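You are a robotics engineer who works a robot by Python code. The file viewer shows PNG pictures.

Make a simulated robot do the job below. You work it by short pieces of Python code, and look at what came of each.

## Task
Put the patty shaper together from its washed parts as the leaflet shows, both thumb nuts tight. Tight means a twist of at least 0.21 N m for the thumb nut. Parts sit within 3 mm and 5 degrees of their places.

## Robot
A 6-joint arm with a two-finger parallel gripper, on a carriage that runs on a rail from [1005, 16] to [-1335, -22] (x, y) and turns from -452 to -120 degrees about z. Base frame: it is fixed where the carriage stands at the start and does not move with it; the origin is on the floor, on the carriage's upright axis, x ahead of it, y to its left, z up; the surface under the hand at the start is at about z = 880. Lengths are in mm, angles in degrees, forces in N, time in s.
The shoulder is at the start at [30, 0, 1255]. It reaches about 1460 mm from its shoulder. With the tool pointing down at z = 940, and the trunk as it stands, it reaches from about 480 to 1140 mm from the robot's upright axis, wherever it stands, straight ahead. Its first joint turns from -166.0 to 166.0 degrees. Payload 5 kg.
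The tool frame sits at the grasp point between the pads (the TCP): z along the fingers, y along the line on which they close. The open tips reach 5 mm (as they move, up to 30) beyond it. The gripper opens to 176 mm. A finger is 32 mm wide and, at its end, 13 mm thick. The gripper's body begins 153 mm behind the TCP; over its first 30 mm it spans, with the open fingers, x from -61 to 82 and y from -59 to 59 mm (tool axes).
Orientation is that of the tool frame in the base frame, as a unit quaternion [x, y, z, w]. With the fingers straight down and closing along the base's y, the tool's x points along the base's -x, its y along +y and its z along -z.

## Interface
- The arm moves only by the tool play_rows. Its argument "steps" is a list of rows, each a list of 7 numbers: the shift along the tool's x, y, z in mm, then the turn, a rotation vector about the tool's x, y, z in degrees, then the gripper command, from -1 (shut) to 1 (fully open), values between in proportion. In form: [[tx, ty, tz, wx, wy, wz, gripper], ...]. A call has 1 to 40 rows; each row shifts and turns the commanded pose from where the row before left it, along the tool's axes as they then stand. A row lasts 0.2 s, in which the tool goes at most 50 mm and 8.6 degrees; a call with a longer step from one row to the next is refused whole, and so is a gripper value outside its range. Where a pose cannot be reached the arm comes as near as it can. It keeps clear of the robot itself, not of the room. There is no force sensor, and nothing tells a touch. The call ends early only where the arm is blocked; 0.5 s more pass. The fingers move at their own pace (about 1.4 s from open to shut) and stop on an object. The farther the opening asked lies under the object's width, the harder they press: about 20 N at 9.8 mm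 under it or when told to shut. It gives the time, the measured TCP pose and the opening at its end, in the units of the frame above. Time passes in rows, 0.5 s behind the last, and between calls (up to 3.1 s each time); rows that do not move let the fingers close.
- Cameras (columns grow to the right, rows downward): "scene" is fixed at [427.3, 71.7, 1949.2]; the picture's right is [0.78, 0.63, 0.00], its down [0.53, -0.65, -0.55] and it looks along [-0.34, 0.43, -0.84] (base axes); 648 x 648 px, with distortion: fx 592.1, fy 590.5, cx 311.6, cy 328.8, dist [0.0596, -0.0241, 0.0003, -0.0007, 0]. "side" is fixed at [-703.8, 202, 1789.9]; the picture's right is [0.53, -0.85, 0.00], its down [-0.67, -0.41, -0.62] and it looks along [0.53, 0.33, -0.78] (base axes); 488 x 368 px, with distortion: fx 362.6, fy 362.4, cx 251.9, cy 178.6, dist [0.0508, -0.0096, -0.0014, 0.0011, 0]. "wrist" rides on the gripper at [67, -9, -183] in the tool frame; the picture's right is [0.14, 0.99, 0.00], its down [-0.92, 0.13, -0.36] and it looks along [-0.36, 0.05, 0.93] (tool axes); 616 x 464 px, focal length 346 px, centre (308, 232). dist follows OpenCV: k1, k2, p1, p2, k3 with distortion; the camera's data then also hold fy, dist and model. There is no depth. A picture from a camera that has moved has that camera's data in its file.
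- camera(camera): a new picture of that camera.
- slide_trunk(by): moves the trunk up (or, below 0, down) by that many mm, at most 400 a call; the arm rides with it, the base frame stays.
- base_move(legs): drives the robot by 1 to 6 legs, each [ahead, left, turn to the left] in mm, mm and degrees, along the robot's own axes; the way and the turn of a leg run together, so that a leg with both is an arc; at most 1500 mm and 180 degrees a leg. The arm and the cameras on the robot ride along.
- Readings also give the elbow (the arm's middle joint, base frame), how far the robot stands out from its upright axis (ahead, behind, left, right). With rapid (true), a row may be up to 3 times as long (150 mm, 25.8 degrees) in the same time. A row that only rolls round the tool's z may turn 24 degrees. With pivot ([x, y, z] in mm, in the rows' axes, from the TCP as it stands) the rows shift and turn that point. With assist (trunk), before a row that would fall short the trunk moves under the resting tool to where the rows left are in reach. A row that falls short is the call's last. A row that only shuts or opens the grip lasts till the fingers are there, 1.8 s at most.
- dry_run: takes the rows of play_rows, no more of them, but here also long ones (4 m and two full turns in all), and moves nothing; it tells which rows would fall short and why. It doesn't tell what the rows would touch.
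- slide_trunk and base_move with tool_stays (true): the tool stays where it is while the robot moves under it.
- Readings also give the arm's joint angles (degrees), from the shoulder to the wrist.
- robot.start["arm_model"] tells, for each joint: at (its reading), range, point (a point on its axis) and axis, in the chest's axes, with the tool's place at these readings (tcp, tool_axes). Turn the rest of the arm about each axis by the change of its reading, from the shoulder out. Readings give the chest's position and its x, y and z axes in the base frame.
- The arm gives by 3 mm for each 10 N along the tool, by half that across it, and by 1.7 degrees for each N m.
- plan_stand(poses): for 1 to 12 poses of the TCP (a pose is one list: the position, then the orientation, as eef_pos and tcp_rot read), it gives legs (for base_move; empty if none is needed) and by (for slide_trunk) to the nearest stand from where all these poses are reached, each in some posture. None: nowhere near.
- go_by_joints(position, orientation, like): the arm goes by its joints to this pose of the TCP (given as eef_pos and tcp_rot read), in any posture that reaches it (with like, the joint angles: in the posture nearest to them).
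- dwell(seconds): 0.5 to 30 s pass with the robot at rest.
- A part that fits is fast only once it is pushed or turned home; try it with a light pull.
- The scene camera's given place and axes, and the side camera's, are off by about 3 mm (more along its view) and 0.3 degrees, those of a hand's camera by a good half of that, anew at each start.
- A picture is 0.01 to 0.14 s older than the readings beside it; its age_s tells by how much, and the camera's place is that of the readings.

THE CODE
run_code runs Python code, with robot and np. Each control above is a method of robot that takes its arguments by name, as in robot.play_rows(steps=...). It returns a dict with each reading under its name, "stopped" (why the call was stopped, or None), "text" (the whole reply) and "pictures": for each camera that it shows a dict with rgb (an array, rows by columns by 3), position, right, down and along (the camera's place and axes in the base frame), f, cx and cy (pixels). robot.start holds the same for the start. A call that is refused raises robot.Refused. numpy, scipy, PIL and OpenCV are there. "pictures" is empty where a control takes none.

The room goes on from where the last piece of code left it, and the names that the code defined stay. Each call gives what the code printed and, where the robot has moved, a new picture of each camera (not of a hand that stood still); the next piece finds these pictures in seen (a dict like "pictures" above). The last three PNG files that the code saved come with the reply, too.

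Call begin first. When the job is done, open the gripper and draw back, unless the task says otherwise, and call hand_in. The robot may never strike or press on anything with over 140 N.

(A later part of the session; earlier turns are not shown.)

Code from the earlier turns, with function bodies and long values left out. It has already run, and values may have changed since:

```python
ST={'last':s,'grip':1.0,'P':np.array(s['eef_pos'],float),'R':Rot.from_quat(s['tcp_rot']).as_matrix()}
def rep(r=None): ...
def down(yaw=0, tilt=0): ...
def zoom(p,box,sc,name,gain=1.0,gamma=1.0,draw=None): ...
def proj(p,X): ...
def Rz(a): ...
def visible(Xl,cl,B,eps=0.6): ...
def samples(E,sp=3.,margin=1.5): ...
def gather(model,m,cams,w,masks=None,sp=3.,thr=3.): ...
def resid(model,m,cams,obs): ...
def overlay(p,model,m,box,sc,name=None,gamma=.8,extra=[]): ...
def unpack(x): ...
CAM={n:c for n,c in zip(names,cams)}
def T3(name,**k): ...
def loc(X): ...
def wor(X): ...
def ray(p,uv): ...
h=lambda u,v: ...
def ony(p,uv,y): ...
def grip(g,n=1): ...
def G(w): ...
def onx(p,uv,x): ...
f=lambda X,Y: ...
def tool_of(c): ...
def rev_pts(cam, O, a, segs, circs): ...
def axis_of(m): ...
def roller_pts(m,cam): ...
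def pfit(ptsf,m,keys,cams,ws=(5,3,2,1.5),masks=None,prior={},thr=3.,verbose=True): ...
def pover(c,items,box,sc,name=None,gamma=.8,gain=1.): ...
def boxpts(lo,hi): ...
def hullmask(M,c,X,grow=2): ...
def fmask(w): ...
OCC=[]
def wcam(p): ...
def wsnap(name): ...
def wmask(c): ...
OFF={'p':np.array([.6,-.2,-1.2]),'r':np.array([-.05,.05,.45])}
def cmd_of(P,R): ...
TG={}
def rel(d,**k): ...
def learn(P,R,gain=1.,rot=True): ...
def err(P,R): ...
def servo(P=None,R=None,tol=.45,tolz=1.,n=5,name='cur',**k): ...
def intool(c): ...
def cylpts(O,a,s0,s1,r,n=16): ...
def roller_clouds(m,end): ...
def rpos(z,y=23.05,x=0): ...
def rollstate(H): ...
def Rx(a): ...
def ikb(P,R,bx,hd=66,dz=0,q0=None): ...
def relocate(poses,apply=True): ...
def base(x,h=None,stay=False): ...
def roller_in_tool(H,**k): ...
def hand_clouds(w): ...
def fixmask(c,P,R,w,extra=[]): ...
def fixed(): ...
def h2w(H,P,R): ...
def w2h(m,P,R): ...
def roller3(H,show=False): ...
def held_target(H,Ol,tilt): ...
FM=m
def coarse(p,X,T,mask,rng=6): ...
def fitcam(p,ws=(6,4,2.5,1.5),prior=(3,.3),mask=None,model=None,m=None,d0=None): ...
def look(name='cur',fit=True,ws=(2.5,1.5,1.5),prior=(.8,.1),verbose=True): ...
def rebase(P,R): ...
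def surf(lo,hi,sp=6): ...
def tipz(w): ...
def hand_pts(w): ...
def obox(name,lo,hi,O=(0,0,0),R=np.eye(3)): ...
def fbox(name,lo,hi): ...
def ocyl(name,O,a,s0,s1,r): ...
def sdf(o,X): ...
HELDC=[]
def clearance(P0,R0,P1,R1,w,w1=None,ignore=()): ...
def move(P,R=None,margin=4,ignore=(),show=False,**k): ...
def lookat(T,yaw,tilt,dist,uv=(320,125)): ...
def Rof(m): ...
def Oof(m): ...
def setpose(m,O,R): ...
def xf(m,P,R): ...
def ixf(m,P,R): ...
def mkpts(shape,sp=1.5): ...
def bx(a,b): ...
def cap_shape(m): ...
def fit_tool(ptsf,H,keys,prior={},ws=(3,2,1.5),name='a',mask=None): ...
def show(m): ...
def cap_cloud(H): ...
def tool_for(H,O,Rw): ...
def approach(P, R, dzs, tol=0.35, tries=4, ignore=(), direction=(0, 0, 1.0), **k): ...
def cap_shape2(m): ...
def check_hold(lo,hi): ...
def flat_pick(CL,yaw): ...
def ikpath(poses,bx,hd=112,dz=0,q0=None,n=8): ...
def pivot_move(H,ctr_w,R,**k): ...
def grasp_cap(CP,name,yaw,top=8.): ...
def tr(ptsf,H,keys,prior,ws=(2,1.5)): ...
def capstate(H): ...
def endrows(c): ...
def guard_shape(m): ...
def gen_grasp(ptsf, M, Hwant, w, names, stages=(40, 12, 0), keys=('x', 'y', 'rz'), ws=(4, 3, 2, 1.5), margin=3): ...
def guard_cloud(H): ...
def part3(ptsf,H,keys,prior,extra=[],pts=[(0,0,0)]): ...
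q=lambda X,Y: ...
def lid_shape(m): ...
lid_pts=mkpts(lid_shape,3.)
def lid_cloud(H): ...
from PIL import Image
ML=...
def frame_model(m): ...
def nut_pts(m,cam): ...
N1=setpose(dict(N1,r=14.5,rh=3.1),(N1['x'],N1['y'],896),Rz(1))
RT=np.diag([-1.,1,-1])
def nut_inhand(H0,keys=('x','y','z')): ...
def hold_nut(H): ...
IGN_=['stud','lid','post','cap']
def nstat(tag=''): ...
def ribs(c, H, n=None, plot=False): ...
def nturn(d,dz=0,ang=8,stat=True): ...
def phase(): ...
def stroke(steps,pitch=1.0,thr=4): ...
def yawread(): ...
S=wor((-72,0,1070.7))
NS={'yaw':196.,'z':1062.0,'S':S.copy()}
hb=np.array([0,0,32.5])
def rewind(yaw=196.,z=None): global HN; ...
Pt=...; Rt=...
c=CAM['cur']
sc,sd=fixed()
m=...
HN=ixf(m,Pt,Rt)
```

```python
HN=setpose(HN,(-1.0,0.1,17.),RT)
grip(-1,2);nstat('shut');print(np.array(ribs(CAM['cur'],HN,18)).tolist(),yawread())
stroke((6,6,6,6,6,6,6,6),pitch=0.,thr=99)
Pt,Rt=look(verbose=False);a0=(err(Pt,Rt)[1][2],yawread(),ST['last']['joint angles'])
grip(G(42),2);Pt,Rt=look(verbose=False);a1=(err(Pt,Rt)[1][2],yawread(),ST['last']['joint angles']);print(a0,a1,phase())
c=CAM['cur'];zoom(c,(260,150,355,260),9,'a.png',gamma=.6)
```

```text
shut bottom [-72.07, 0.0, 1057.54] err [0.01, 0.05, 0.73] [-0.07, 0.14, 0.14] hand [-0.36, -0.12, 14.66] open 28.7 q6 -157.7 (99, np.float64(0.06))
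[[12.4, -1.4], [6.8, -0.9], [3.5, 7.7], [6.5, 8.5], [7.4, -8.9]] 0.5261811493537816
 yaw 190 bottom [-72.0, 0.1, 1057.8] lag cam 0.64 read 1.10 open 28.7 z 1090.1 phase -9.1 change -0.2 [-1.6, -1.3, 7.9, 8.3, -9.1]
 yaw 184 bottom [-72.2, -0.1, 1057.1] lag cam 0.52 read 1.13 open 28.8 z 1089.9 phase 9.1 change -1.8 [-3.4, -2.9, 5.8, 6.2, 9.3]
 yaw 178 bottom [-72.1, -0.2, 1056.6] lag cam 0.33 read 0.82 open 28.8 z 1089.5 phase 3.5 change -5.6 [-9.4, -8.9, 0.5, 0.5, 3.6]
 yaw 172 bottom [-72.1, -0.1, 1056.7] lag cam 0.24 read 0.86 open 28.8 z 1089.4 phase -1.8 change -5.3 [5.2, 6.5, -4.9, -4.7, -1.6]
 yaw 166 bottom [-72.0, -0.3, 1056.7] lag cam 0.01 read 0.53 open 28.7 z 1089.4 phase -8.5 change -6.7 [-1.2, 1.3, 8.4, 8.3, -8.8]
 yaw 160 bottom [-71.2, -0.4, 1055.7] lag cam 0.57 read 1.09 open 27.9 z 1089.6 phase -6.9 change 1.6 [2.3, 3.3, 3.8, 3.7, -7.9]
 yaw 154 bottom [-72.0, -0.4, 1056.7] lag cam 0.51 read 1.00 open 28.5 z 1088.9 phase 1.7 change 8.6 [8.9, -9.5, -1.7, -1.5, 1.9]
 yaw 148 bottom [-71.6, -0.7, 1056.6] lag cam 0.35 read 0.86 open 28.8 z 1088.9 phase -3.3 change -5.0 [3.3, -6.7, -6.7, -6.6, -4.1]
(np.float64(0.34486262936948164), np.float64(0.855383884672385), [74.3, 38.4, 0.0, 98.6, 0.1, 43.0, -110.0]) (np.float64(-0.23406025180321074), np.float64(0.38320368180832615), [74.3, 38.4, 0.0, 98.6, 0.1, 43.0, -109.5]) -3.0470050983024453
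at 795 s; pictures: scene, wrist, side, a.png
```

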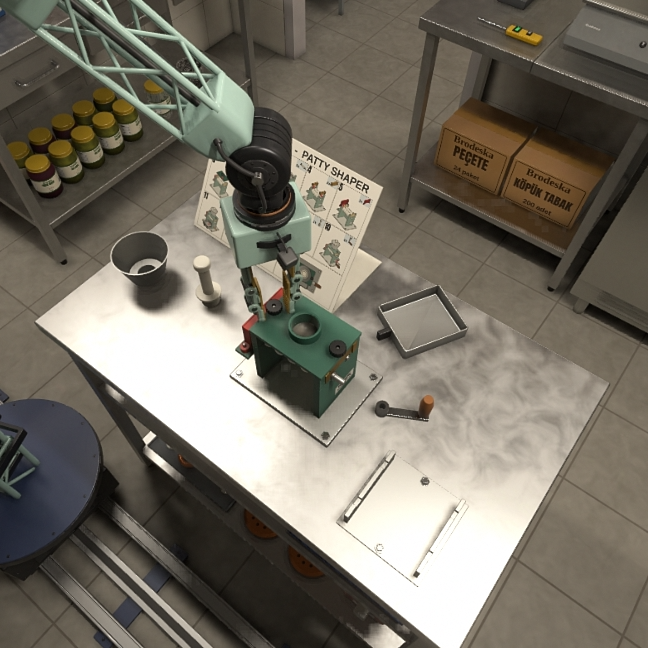

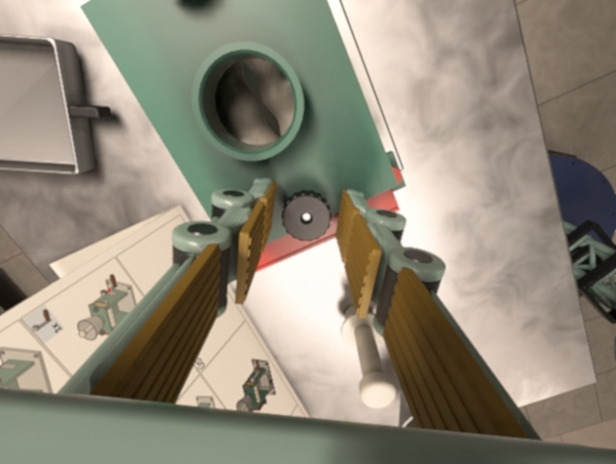

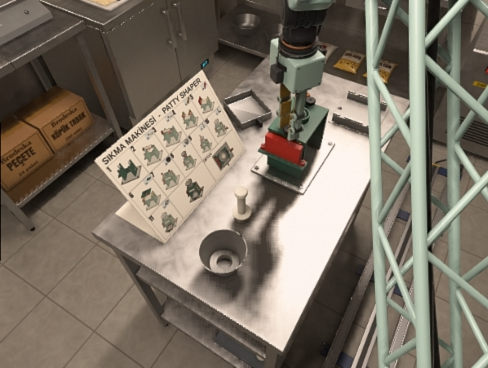

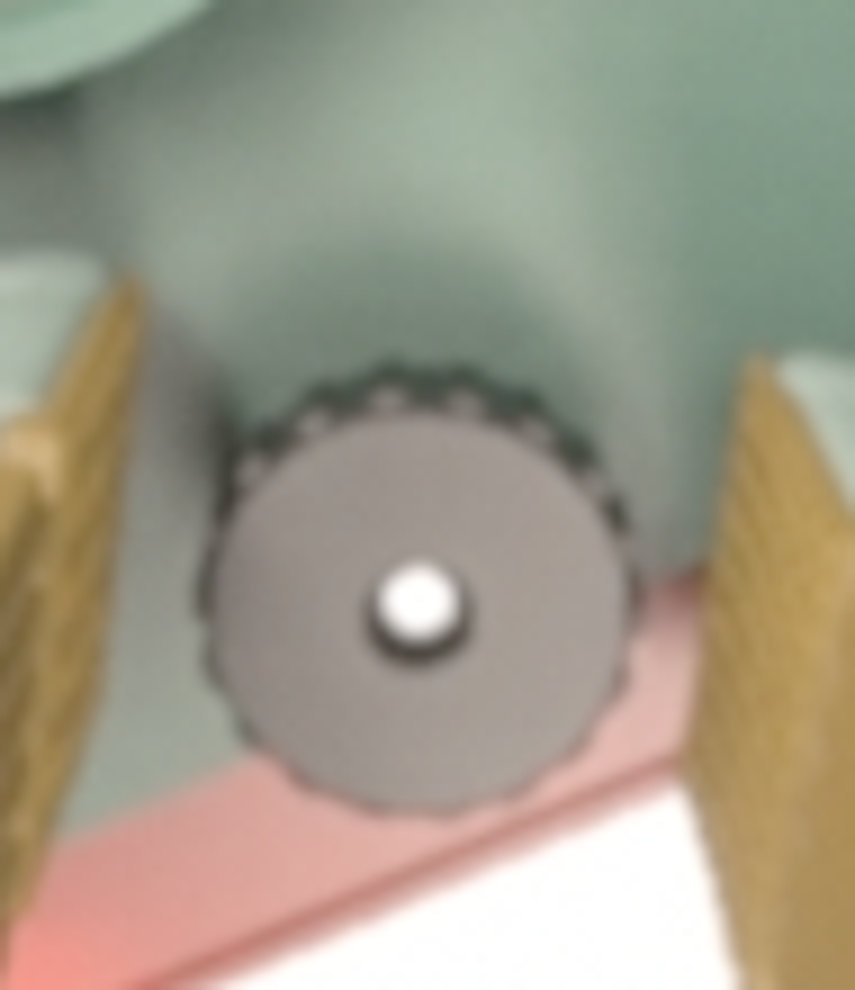

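```python
move(TG['P']+[0,0,50],step=15,ignore=IGN_+['wall'],margin=1)
ocyl('nutL',wor((-72,0,0)),(0,0,1),1056,1072.5,15)
OCC.append(np.array([wor((-72+15.5*np.cos(t),15.5*np.sin(t),z)) for t in np.arange(16)*np.pi/8 for z in (1056,1073)]))
S=wor((72,0,1070.7));NS={'yaw':190.,'z':1057.0,'S':S.copy()};Rn=down(190,0);Pn=np.array([S[0],S[1],1057.0])-Rn@hb
move(Pn+[0,0,50],Rn,step=25,hold=1)
Pt,Rt=approach(Pn,Rn,[30,15,6,0],tol=.6,tries=2,ignore=IGN_+['wall','nutR'])
grip(-1,2);nstat('shut');print(np.array(ribs(CAM['cur'],HN,18)).tolist(),yawread())
stroke((4,4,4,4,4),pitch=0.,thr=99)
Pt,Rt=look(verbose=False);a0=(err(Pt,Rt)[1][2],yawread(),ST['last']['joint angles'])
grip(G(42),2);Pt,Rt=look(verbose=False);a1=(err(Pt,Rt)[1][2],yawread(),ST['last']['joint angles']);print(a0,a1,phase())
c=CAM['cur'];zoom(c,(260,150,355,260),9,'a.png',gamma=.6)
```

```text
dz 30 err [-0.15, 0.2, 0.68] [-0.04, -0.05, 0.06] ([0.17, -0.97, -0.28], 137, np.float64(0.07))
 dz 15 err [0.23, 0.48, -0.06] [-0.04, -0.06, 0.06] ([0.55, -0.27, 0.16], 137, np.float64(0.07))
 dz 6 err [-0.02, 0.01, -0.05] [0.05, -0.08, -0.0] ([0.83, -1.17, 0.12], 137, np.float64(0.07))
 dz 0 err [0.35, -0.42, 0.02] [0.0, -0.04, 0.0] ([-0.25, -0.67, 0.32], 135, np.float64(0.08))
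shut bottom [73.28, 0.0, 1056.51] err [1.26, 0.02, -0.48] [0.01, -0.04, 0.03] hand [-1.97, 0.2, 16.55] open 28.7 q6 -157.1 (131, np.float64(0.11))
[[1.2, 3.2], [3.2, -9.9], [4.3, -9.5], [2.9, -9.7], [0.9, -6.6]] 0.7387166742275142
 yaw 186 bottom [73.1, 0.1, 1056.7] lag cam 0.40 read 1.18 open 28.7 z 1089.2 phase -8.0 change -3.1 [0.0, 6.8, 7.4, 7.4, -8.0]
 yaw 182 bottom [72.8, 0.1, 1055.0] lag cam 0.09 read 0.70 open 28.7 z 1089.1 phase 8.3 change -3.6 [-4.2, 2.3, 3.6, 3.8, 8.1]
 yaw 178 bottom [73.1, 0.1, 1056.3] lag cam 0.16 read 0.81 open 28.7 z 1089.1 phase 4.0 change -4.4 [-9.8, -0.1, 0.2, 0.0, 2.6]
 yaw 174 bottom [73.0, -0.2, 1056.6] lag cam 0.26 read 0.91 open 28.3 z 1089.1 phase 0.5 change -3.4 [8.2, -4.2, -3.9, -4.1, -0.1]
 yaw 170 bottom [73.4, -0.4, 1056.5] lag cam 0.43 read 1.00 open 28.0 z 1089.0 phase 0.7 change 0.2 [-9.5, -7.6, -7.3, -8.2, -1.9]
(np.float64(0.42824182750433015), np.float64(0.9989065966424716), [79.7, 46.9, 0.0, 79.5, -0.2, 53.5, -137.3]) (np.float64(-0.22222513217142054), np.float64(0.4281286889668281), [79.7, 46.9, 0.0, 79.5, -0.2, 53.5, -136.8]) -3.542171692323273
at 807 s; pictures: scene, wrist, side, a.png
```

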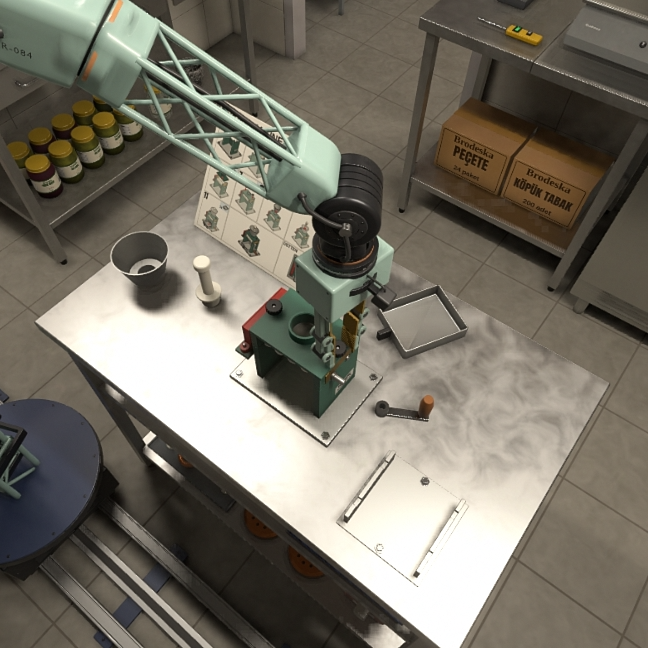

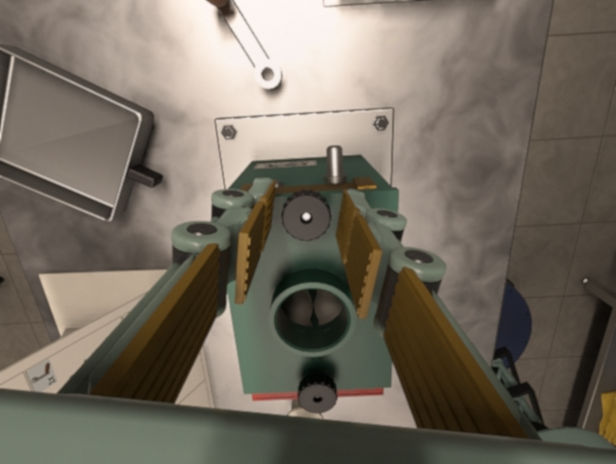

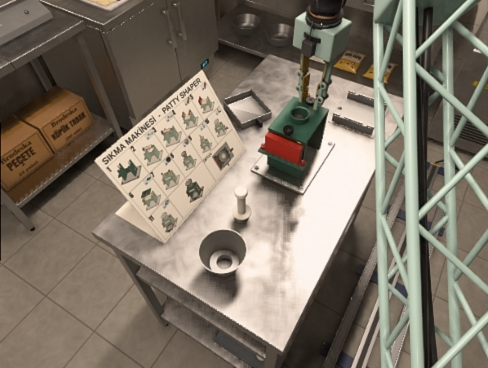

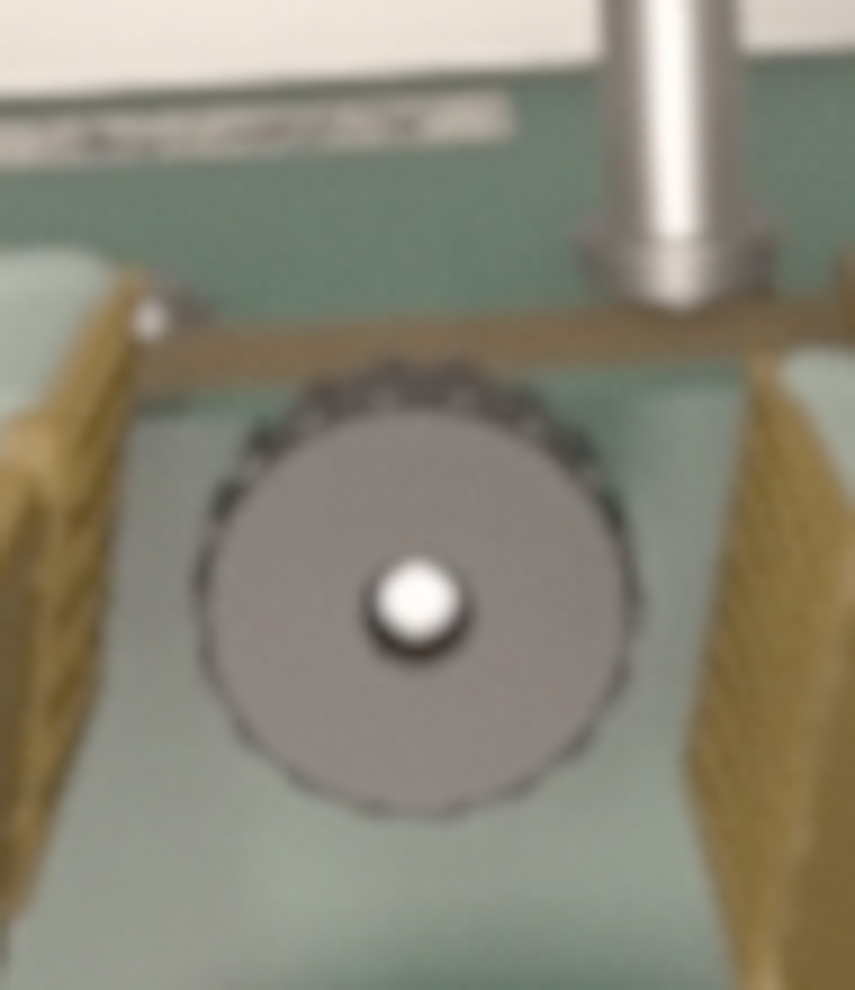

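```python
move(TG['P']+[0,0,55],step=15,ignore=IGN_+['wall','nutR'],margin=1)
move(wor((40,-90,1200)),down(91,15),step=30,g=G(130))
P,R=lookat(wor((0,0,1062)),91,66,270,uv=(315,120))
print(loc(P),ikpath([(TG['P'],TG['R']),(P+[0,-10,60],R),(P,R)],-623,q0=[90,40,0,100,20,50,-70]))
move(P+[0,-10,60],R,step=30,ang=6);move(P,R,hold=2,show=True)
Pt,Rt=look('nlow');c=CAM['nlow']
for i,sx in enumerate((-72,72)):
    uv=proj(c,np.array([wor((sx,0,1064))]))[0];print(uv)
    pover(c,[(nut_pts,setpose(dict(N1,h=11),wor((sx,0,1072.3)),Rz(0)))],(int(uv[0])-40,int(uv[1])-30,int(uv[0])+40,int(uv[1])+30),11,'ab'[i]+'.png',gamma=.5)
print(rep())
```

```text
[  -1.   -57.9 1144.6] ([array([ 88.6,  33.8,   0. ,  93.4,  18.6,  48.5, -79.5]), array([ 102.1,   38.9,    0. ,  112.6,   85.6,   64.9, -148.6]), array([ 101.3,   43.7,    0. ,  113. ,   88.7,   64.3, -154.3])], array([102.1,  43.7,   0. , 113. ,  88.7,  64.9, 154.3]))
clear [(59.1, 'nutL'), (59.1, 'nutR'), (64.5, 'lid'), (66.7, 'collar')]
nlow tool [55.6, 455.04, 1143.38] -cmd [-0.91, -0.52, 8.87] rot-cmd [-0.11, 0.06, 0.37] ([-1.08, -0.14, -0.72], 60, np.float64(0.27))
[408.  136.3]
[214.7 109.4]
t 813.8 pos [  54.9  453.8 1144.3] cmd [  56.5  455.6 1134.5] drot [-0.03, -0.04, 0.2] open 130.5 q [101.9, 43.6, 0.0, 113.2, 89.1, 64.2, -154.3] stop None
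None
at 814 s; pictures: scene, wrist, side, a.png, b.png
```

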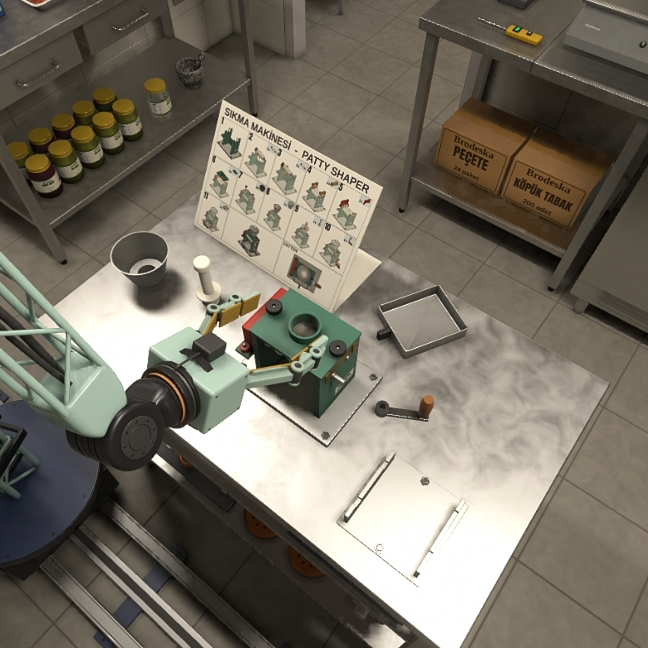

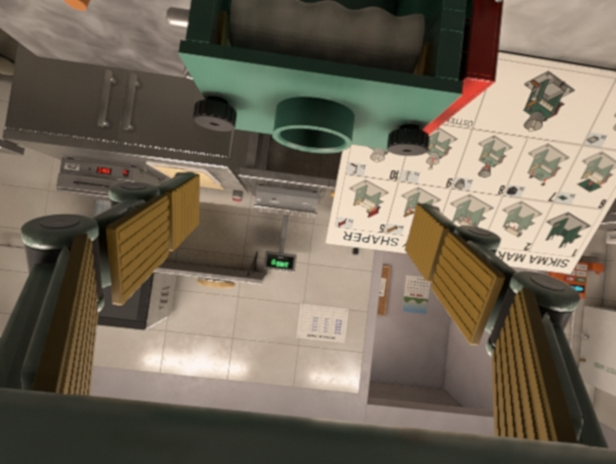

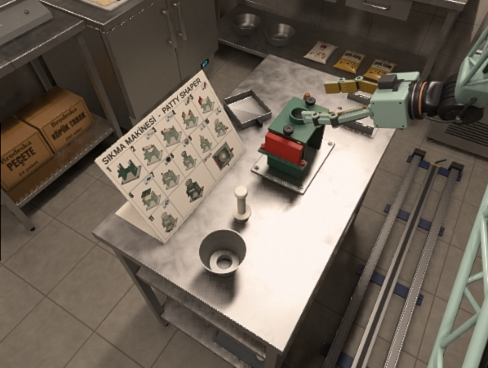

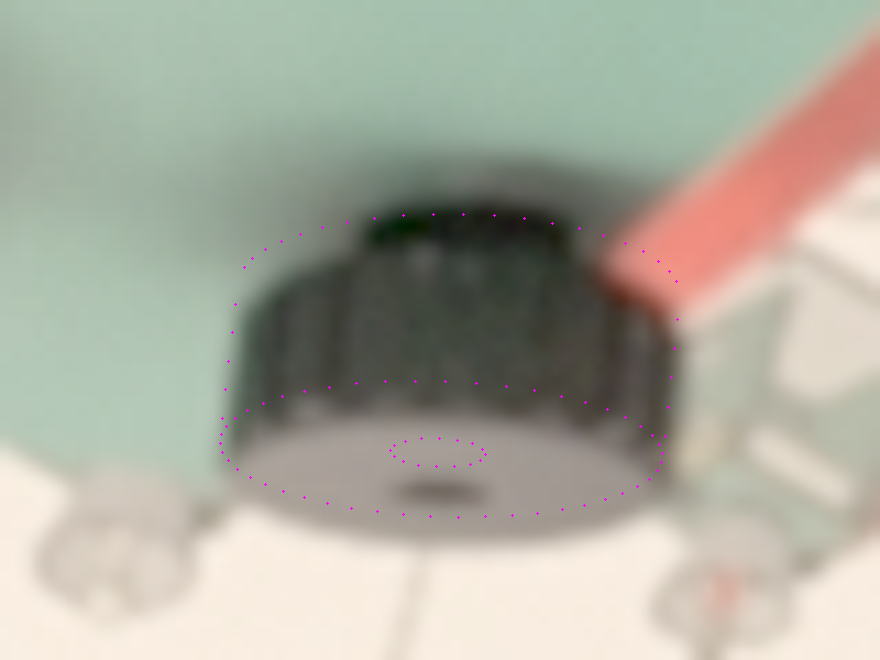

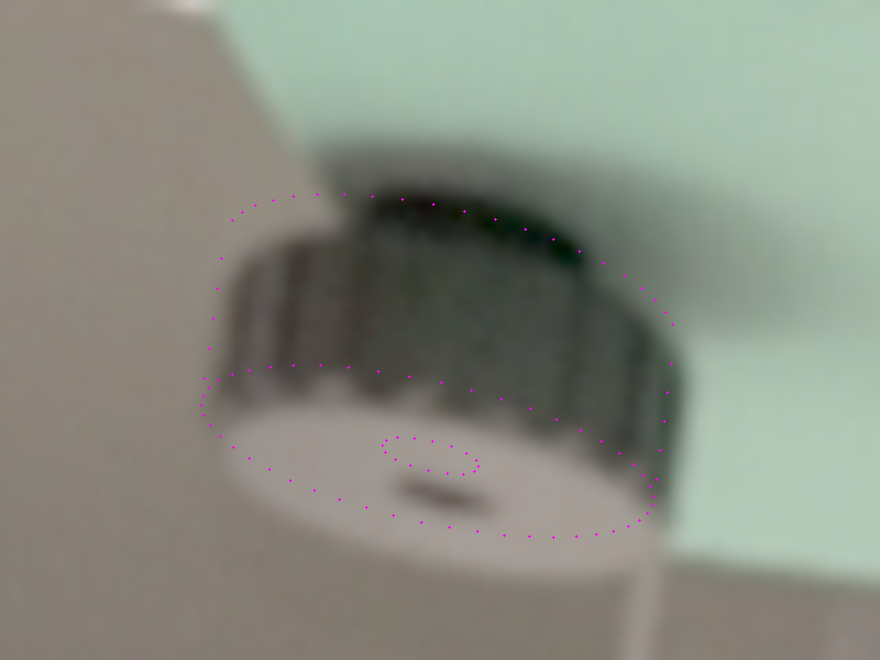

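```python
c=CAM['nlow']
pover(c,[(lid_pts,ML)],(160,20,480,170),4,'a.png',gamma=.6)
overlay(c,frame_model,FM,(160,0,520,170),3.5,'b.png')
```

```text
Traceback (most recent call last):
  File "code121", line 3, in <module>
    overlay(c,frame_model,FM,(160,0,520,170),3.5,'b.png')
    ~~~~~~~^^^^^^^^^^^^^^^^^^^^^^^^^^^^^^^^^^^^^^^^^^^^^^
  File "code15", line 89, in overlay
    im=zoom(p,box,sc,None,gamma=gamma,draw=extra);d=ImageDraw.Draw(im)
  File "code13", line 29, in zoom
    im=Image.fromarray((a*255).astype(np.uint8)).crop(box).resize(((box[2]-box[0])*sc,(box[3]-box[1])*sc),Image.BICUBIC)
TypeError: 'float' object cannot be interpreted as an integer
at 814 s; pictures: a.png
```

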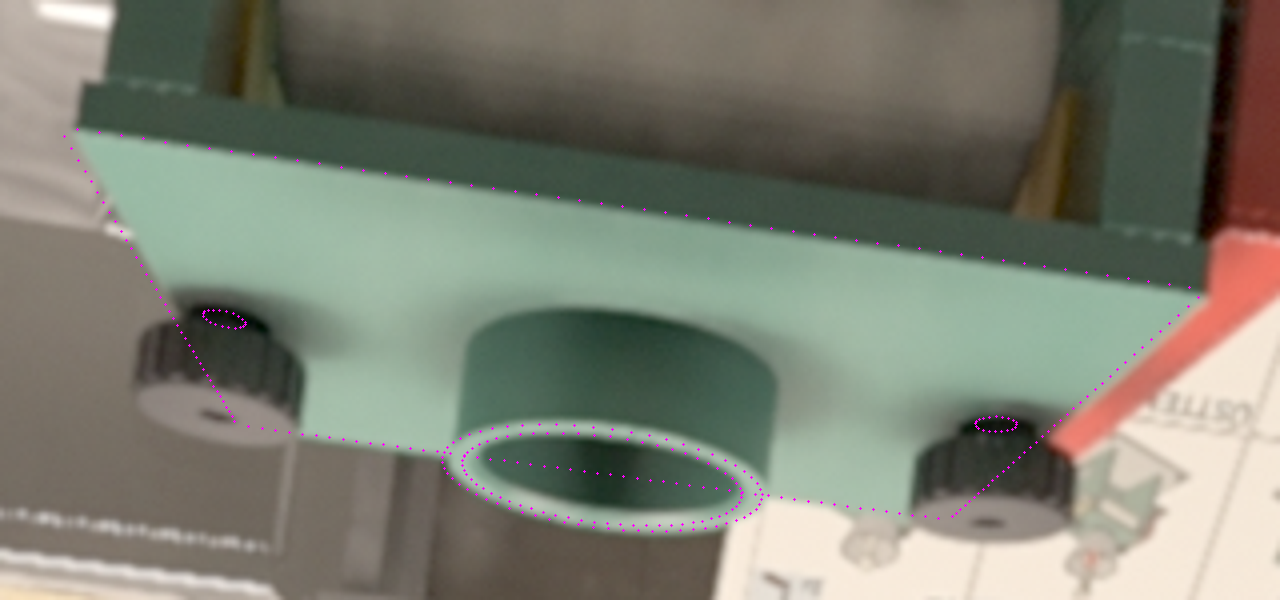

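```python
c=CAM['nlow']
L2=pfit(lid_pts,ML,['x','y','z','rx','ry','rz'],[c],ws=(4,3,2,1.5),prior={'rx':.3,'ry':.3,'rz':.3,'x':2,'y':2,'z':2})
def boss_pts(m,cam):
    O=Oof(m);a=Rof(m)[:,2];s=np.linspace(-m['h']+1.5,-1.5,5)
    X,T,V=rev_pts(cam,O,a,[(s,np.full(5,m['r']),np.zeros(5))],[(0,m['r'],1,48),(-m['h'],m['r'],-1,48),(0,m['rh'],0,16)])
    X2,T2,V2=rev_pts(cam,O,a,[],[(-m['H'],m['rb'],-1,48)])
    return np.vstack([X,X2]),np.vstack([T,T2]),np.r_[V,V2]
for i,sx in enumerate((-72,72)):
    m0=setpose(dict(N1,h=11,H=18,rb=7),Oof(L2)+Rof(L2)@np.array([sx,0,18]),Rof(L2))
    m=pfit(boss_pts,m0,['x','z','h','H','rb','r'],[c],ws=(2.5,1.5,1.2))
    print('top over lid',(Rof(L2).T@(Oof(m)-Oof(L2))).round(2),'gap',round((Rof(L2).T@(Oof(m)-Oof(L2)))[2]-m['H'],2))
    uv=proj(c,np.array([wor((sx,0,1064))]))[0]
    pover(c,[(boss_pts,m)],(int(uv[0])-40,int(uv[1])-30,int(uv[0])+40,int(uv[1])+30),11,'ab'[i]+'.png',gamma=.5)
```

```text
{'x': 55.89, 'y': 512.36, 'z': 1056.46, 'rx': -0.3, 'ry': -0.16, 'rz': -0.29} n 224 med 0.3
{'x': -15.79, 'z': 1074.19, 'h': 11.27, 'H': 17.66, 'rb': 7.14, 'r': 14.41} n 108 med 0.16
top over lid [-71.7  -0.   17.9] gap 0.23
{'x': 128.27, 'z': 1074.57, 'h': 11.33, 'H': 17.8, 'rb': 7.35, 'r': 14.8} n 105 med 0.1
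top over lid [72.4  0.  17.9] gap 0.14
at 814 s; pictures: a.png, b.png
```

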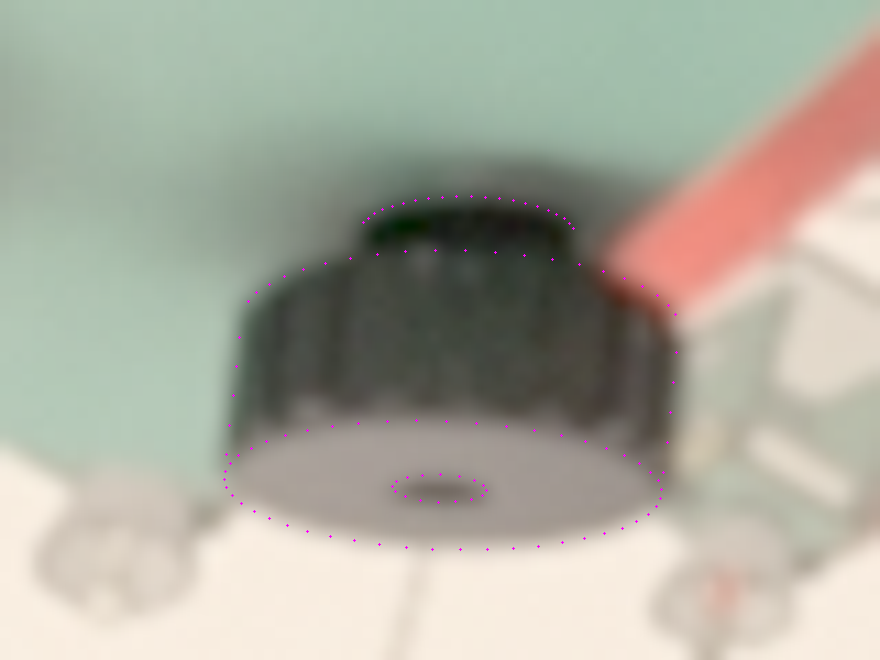

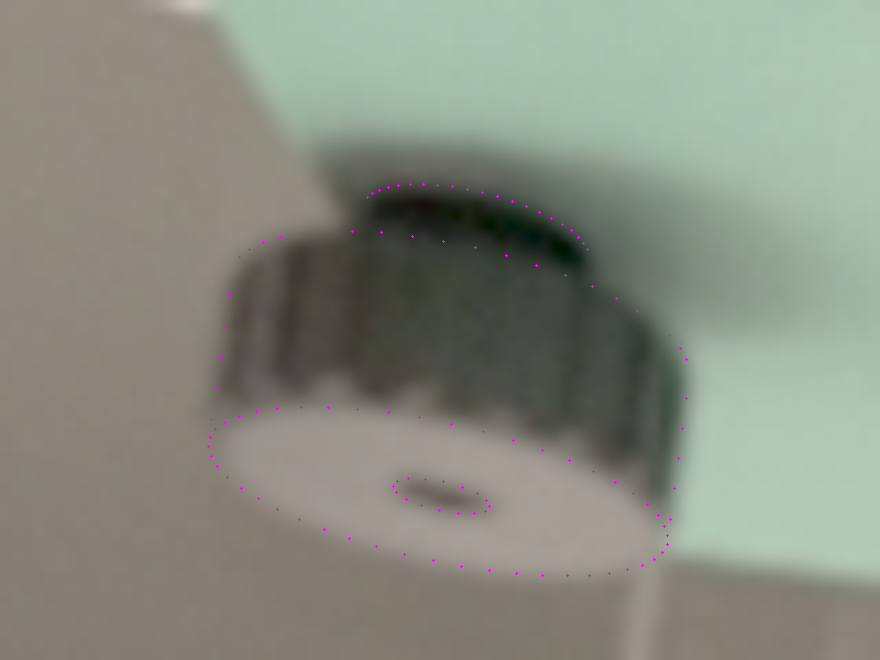

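```python
for k,sx in (('nutL',-72),('nutR',72)): ocyl(k,wor((sx,0,0)),(0,0,1),1056,1074.7,15)
OCC[-2:]=[np.array([wor((sx+15.5*np.cos(t),15.5*np.sin(t),z)) for t in np.arange(16)*np.pi/8 for z in (1056,1075)]) for sx in (72,-72)]
move(TG['P']+[0,-30,50],step=30)
move(np.array([-120,400,1180.]),down(91,20),step=35,ang=6,g=G(150))
base(-745)
P,R=lookat((-340,490,940),91,48,330,uv=(315,125))
print(P,ikpath([(TG['P'],TG['R']),(P,R)],-745,q0=[80,40,0,100,20,50,-70]))
print(rep())
```

```text
['robot x, y, heading: [-743.0, -13.6, 112.7]', 'chest position: [-742.3, -12.4, 1254.9]']
t 818.0 pos [-240.4  398.7 1180.4] cmd [-240.4  398.7 1180.4] drot [0.0, 0.0, 0.0] open 149.4 q [85.3, 20.5, 0.0, 123.6, 35.9, 31.8, -93.6] stop None
[-337.3  411.1 1070.6] ([array([ 84.6,  20.6,   0. , 123.5,  35.9,  31.8, -93.7]), array([  92.7,   34.6,    0. ,  145.7,  108.5,   48.1, -180.4])], array([ 92.7,  34.6,   0. , 145.7, 108.5,  48.1, 180.4]))
t 818.0 pos [-240.4  398.7 1180.4] cmd [-240.4  398.7 1180.4] drot [0.0, 0.0, 0.0] open 149.4 q [85.3, 20.5, 0.0, 123.6, 35.9, 31.8, -93.6] stop None
None
at 818 s; pictures: scene, wrist, side
```

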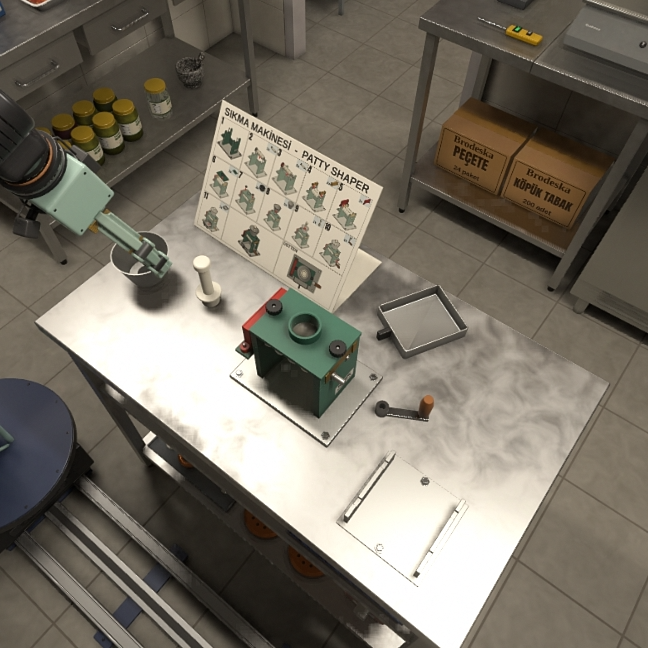

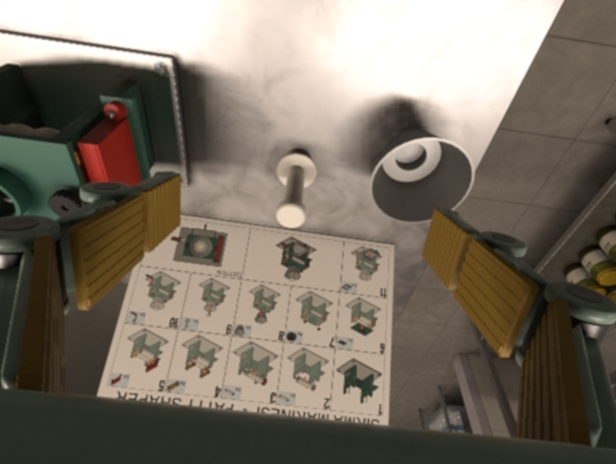

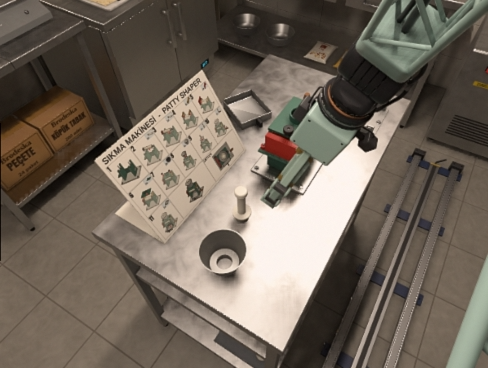

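```python
Pt,Rt=look('h0')
print(list(CAM.keys()))
for yaw,t,d in [(120,50,330),(135,55,330),(150,58,330),(160,60,330),(110,40,330)]:
    P,R=lookat((-340,490,925),yaw,t,d,uv=(315,120))
    o,mx=ikpath([(TG['P'],TG['R']),(P+[0,0,60],R),(P,R)],-745,q0=[85,20,0,123,36,32,-94])
    print(yaw,t,P.round(0),o[-1].round(0),mx.round(0),clearance(P+[0,0,60],R,P,R,150)[:2])
```

```text
h0 tool [-239.65, 399.45, 1180.05] -cmd [0.75, 0.75, -0.35] rot-cmd [0.04, 0.15, -0.03] ([-0.25, -0.85, -0.31], 147, np.float64(0.3))
['F0', 'F1', 'F2', 'F3', 'F4', 'F5', 'F6', 'F7', 'F8', 'F9', 'F10', 'R0', 'R1', 'R2', 'cur', 'a', 'b', 'rl', 'C0', 'C1', 'C2', 'C3', 'C4', 'h0', 'h1', 'h2', 'h', 'S', 'lidlow', 'n_obl', 'n_top', 'nlow']
120 50 [-299.  420. 1056.] [  95.   41.    0.  126.   67.   54. -164.] [ 95.  41.   0. 126.  67.  57. 164.] [(50.3, 'pusher'), (68.1, 'hopper')]
135 55 [-274.  425. 1049.] [  94.   47.    0.  113.   53.   66. -160.] [ 94.  47.   0. 123.  54.  69. 160.] [(29.4, 'pusher'), (72.9, 'hopper')]
150 58 [-254.  441. 1044.] [  91.   52.    0.  100.   42.   77. -158.] [ 92.  52.   0. 123.  47.  80. 158.] [(6.9, 'pusher'), (53.1, 'lid')]
160 60 [-243.  456. 1040.] [  88.   56.    0.   91.   37.   85. -158.] [ 91.  56.   0. 123.  45.  88. 158.] [(0.1, 'lid'), (1.2, 'pusher')]
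110 40 [-320.  437. 1068.] [  89.   34.    0.  132.   77.   41. -159.] [ 89.  34.   0. 132.  77.  43. 159.] [(56.2, 'pusher'), (73.1, 'hopper')]
at 818 s; pictures: none, as the robot has not moved
```

```python
learn(Pt,Rt)
P,R=lookat((-330,490,925),125,55,350,uv=(315,120))
move(P+[0,0,70],R,step=30,ang=6);move(P,R,hold=2,show=True);c=wsnap('h1');print(rep())
Image.fromarray(c['rgb']).rotate(180).resize((1232,928),Image.LANCZOS).save('a.png')
move(P+[0,0,90],R,step=30)
move(np.array([-365,480,1110.]),down(91,0),step=30,ang=6,hold=2);c=wsnap('h2');print(rep())
Image.fromarray(c['rgb']).resize((1232,928),Image.LANCZOS).save('b.png')
```

```text
clear [(67.9, 'pusher')]
t 821.4 pos [-267.3  400.7 1060.1] cmd [-267.2  400.7 1059.6] drot [0.13, -0.04, 0.12] open 149.1 q [98.8, 44.3, 0.0, 118.9, 59.8, 62.4, -162.4] stop None
None
t 825.5 pos [-366.   479.2 1111.2] cmd [-365.7  479.2 1110.4] drot [0.04, -0.02, -0.05] open 149.4 q [62.9, 25.5, 0.0, 123.0, -0.1, 31.6, -40.9] stop None
None
at 825 s; pictures: scene, wrist, side, a.png, b.png
```

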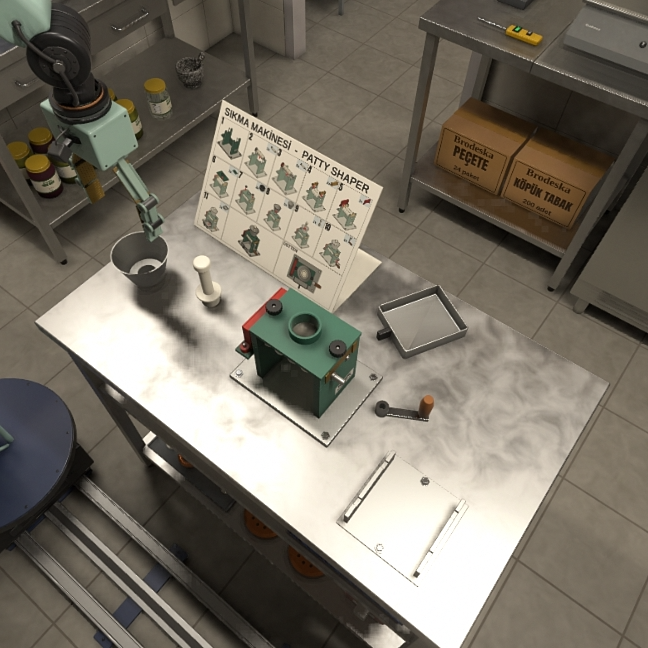

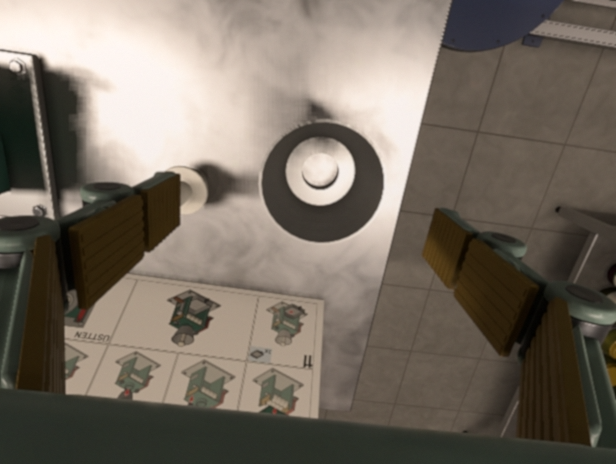

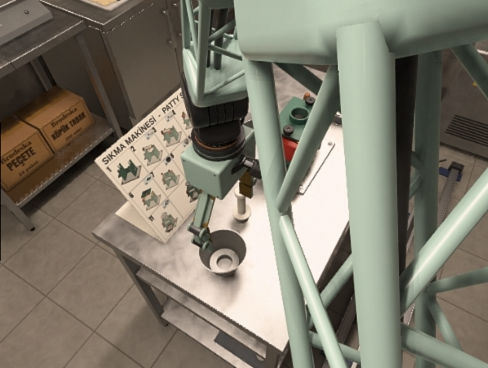

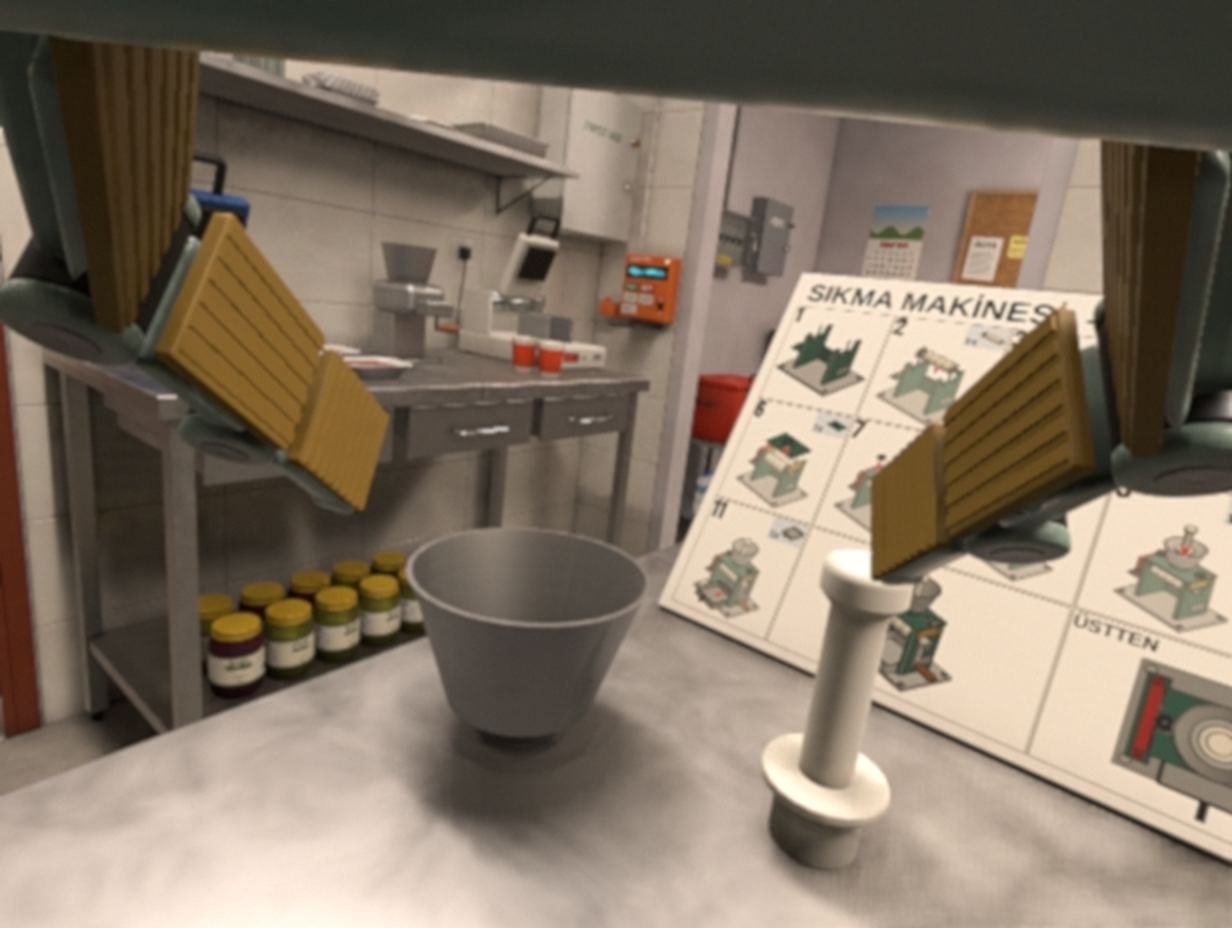

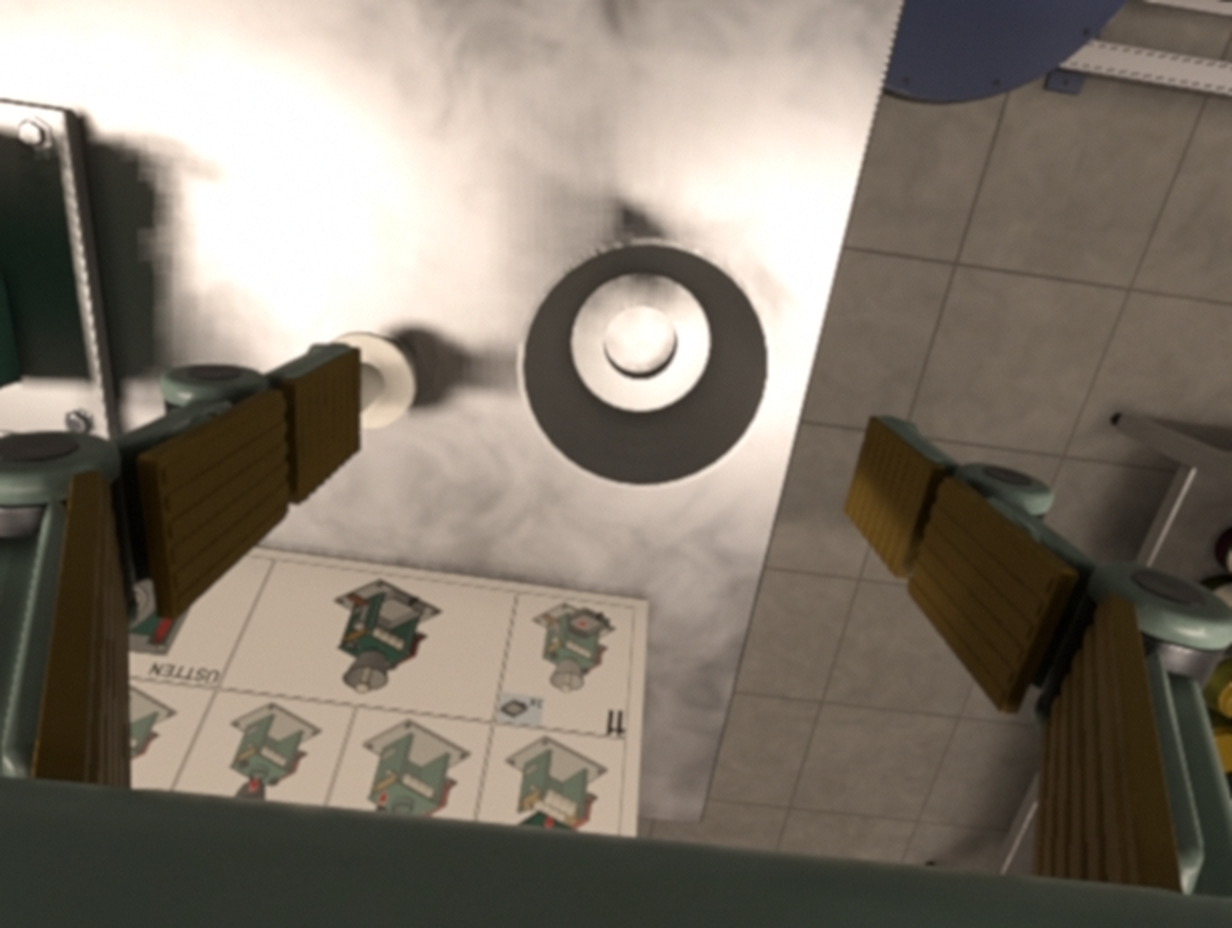

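```python
def hop_pts(m,cam):
    O=Oof(m);a=Rof(m)[:,2];k=(m['R']-m['rb'])/m['hc'];s=np.linspace(-m['hc']+4,-4,24)
    X,T,V=rev_pts(cam,O,a,[(s,m['R']+k*s,np.full(24,k))],[(0,m['R'],0,90),(0,m['R']-m['t'],0,90),(-m['hc'],m['rb'],-1,60),(-m['H'],m['rs'],-1,40)])
    X2,T2,V2=rev_pts(cam,O,a,[],[(-m['hf'],m['rf'],0,60),(-m['hf'],m['ri'],0,40)])
    C=cam['position']-O;cz=C@a
    def thru(X,z,r):
        D=X-O;dz=D@a;t=(z-dz)/(cz-dz);Y=D+(C-D)*t[:,None];return np.linalg.norm(Y-np.outer(Y@a,a),axis=1)
    V2&=thru(X2,0,0)<m['R']-m['t']-2
    n=48+180
    V[n:n+60]&=thru(X[n:n+60],0,0)>m['R']+1.5
    V[n+60:]&=(thru(X[n+60:],0,0)>m['R']+1.5)&(thru(X[n+60:],-m['hc'],0)>m['rb']+1.5)
    return np.vstack([X,X2]),np.vstack([T,T2]),np.r_[V,V2]
sc,sd=fixed()
X=T3('rim',h1=(615.5-527/2,463.5-575/2),h2=(322,181));print(X)
HP=setpose(dict(R=60,t=2,rb=41,hc=78,H=98,rs=25,hf=75,rf=40,ri=21),X,np.eye(3))
cams=[CAM['h0'],CAM['h1'],CAM['h2'],sc];masks=[fmask(150)]*3+[None]
HP=pfit(hop_pts,HP,['x','y','z','R','rb','hc','hf','rf','ri'],cams,masks=masks,ws=(7,5,3))
HP=pfit(hop_pts,HP,['x','y','z','R','t','rb','hc','hf','rf','ri','H','rs'],cams,masks=masks,ws=(3,2,1.5),prior={'t':.5,'rs':1})
pover(CAM['h1'],[(hop_pts,HP)],(280,70,425,215),7,'a.png',gamma=.6);pover(CAM['h2'],[(hop_pts,HP)],(250,110,395,255),7,'b.png',gamma=.6);pover(CAM['h0'],[(hop_pts,HP)],(355,100,490,235),7,'c.png',gamma=.6)
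```

```text
rim [-381.7  485.2  968.2] local [-439.2  -18.3  968.1] [[0.3, -0.0], [-0.2, 0.2]]
[-381.7  485.2  968.2]
{'x': -383.45, 'y': 489.09, 'z': 968.8, 'R': 59.94, 'rb': 34.41, 'hc': 79.96, 'hf': 67.08, 'rf': 39.48, 'ri': 20.79} n 1070 med 0.68
{'x': -383.56, 'y': 489.56, 'z': 968.68, 'R': 58.65, 't': 0.07, 'rb': 35.55, 'hc': 78.6, 'hf': 67.95, 'rf': 39.7, 'ri': 20.93, 'H': 101.0, 'rs': 24.91} n 979 med 0.32
at 825 s; pictures: a.png, b.png, c.png
```

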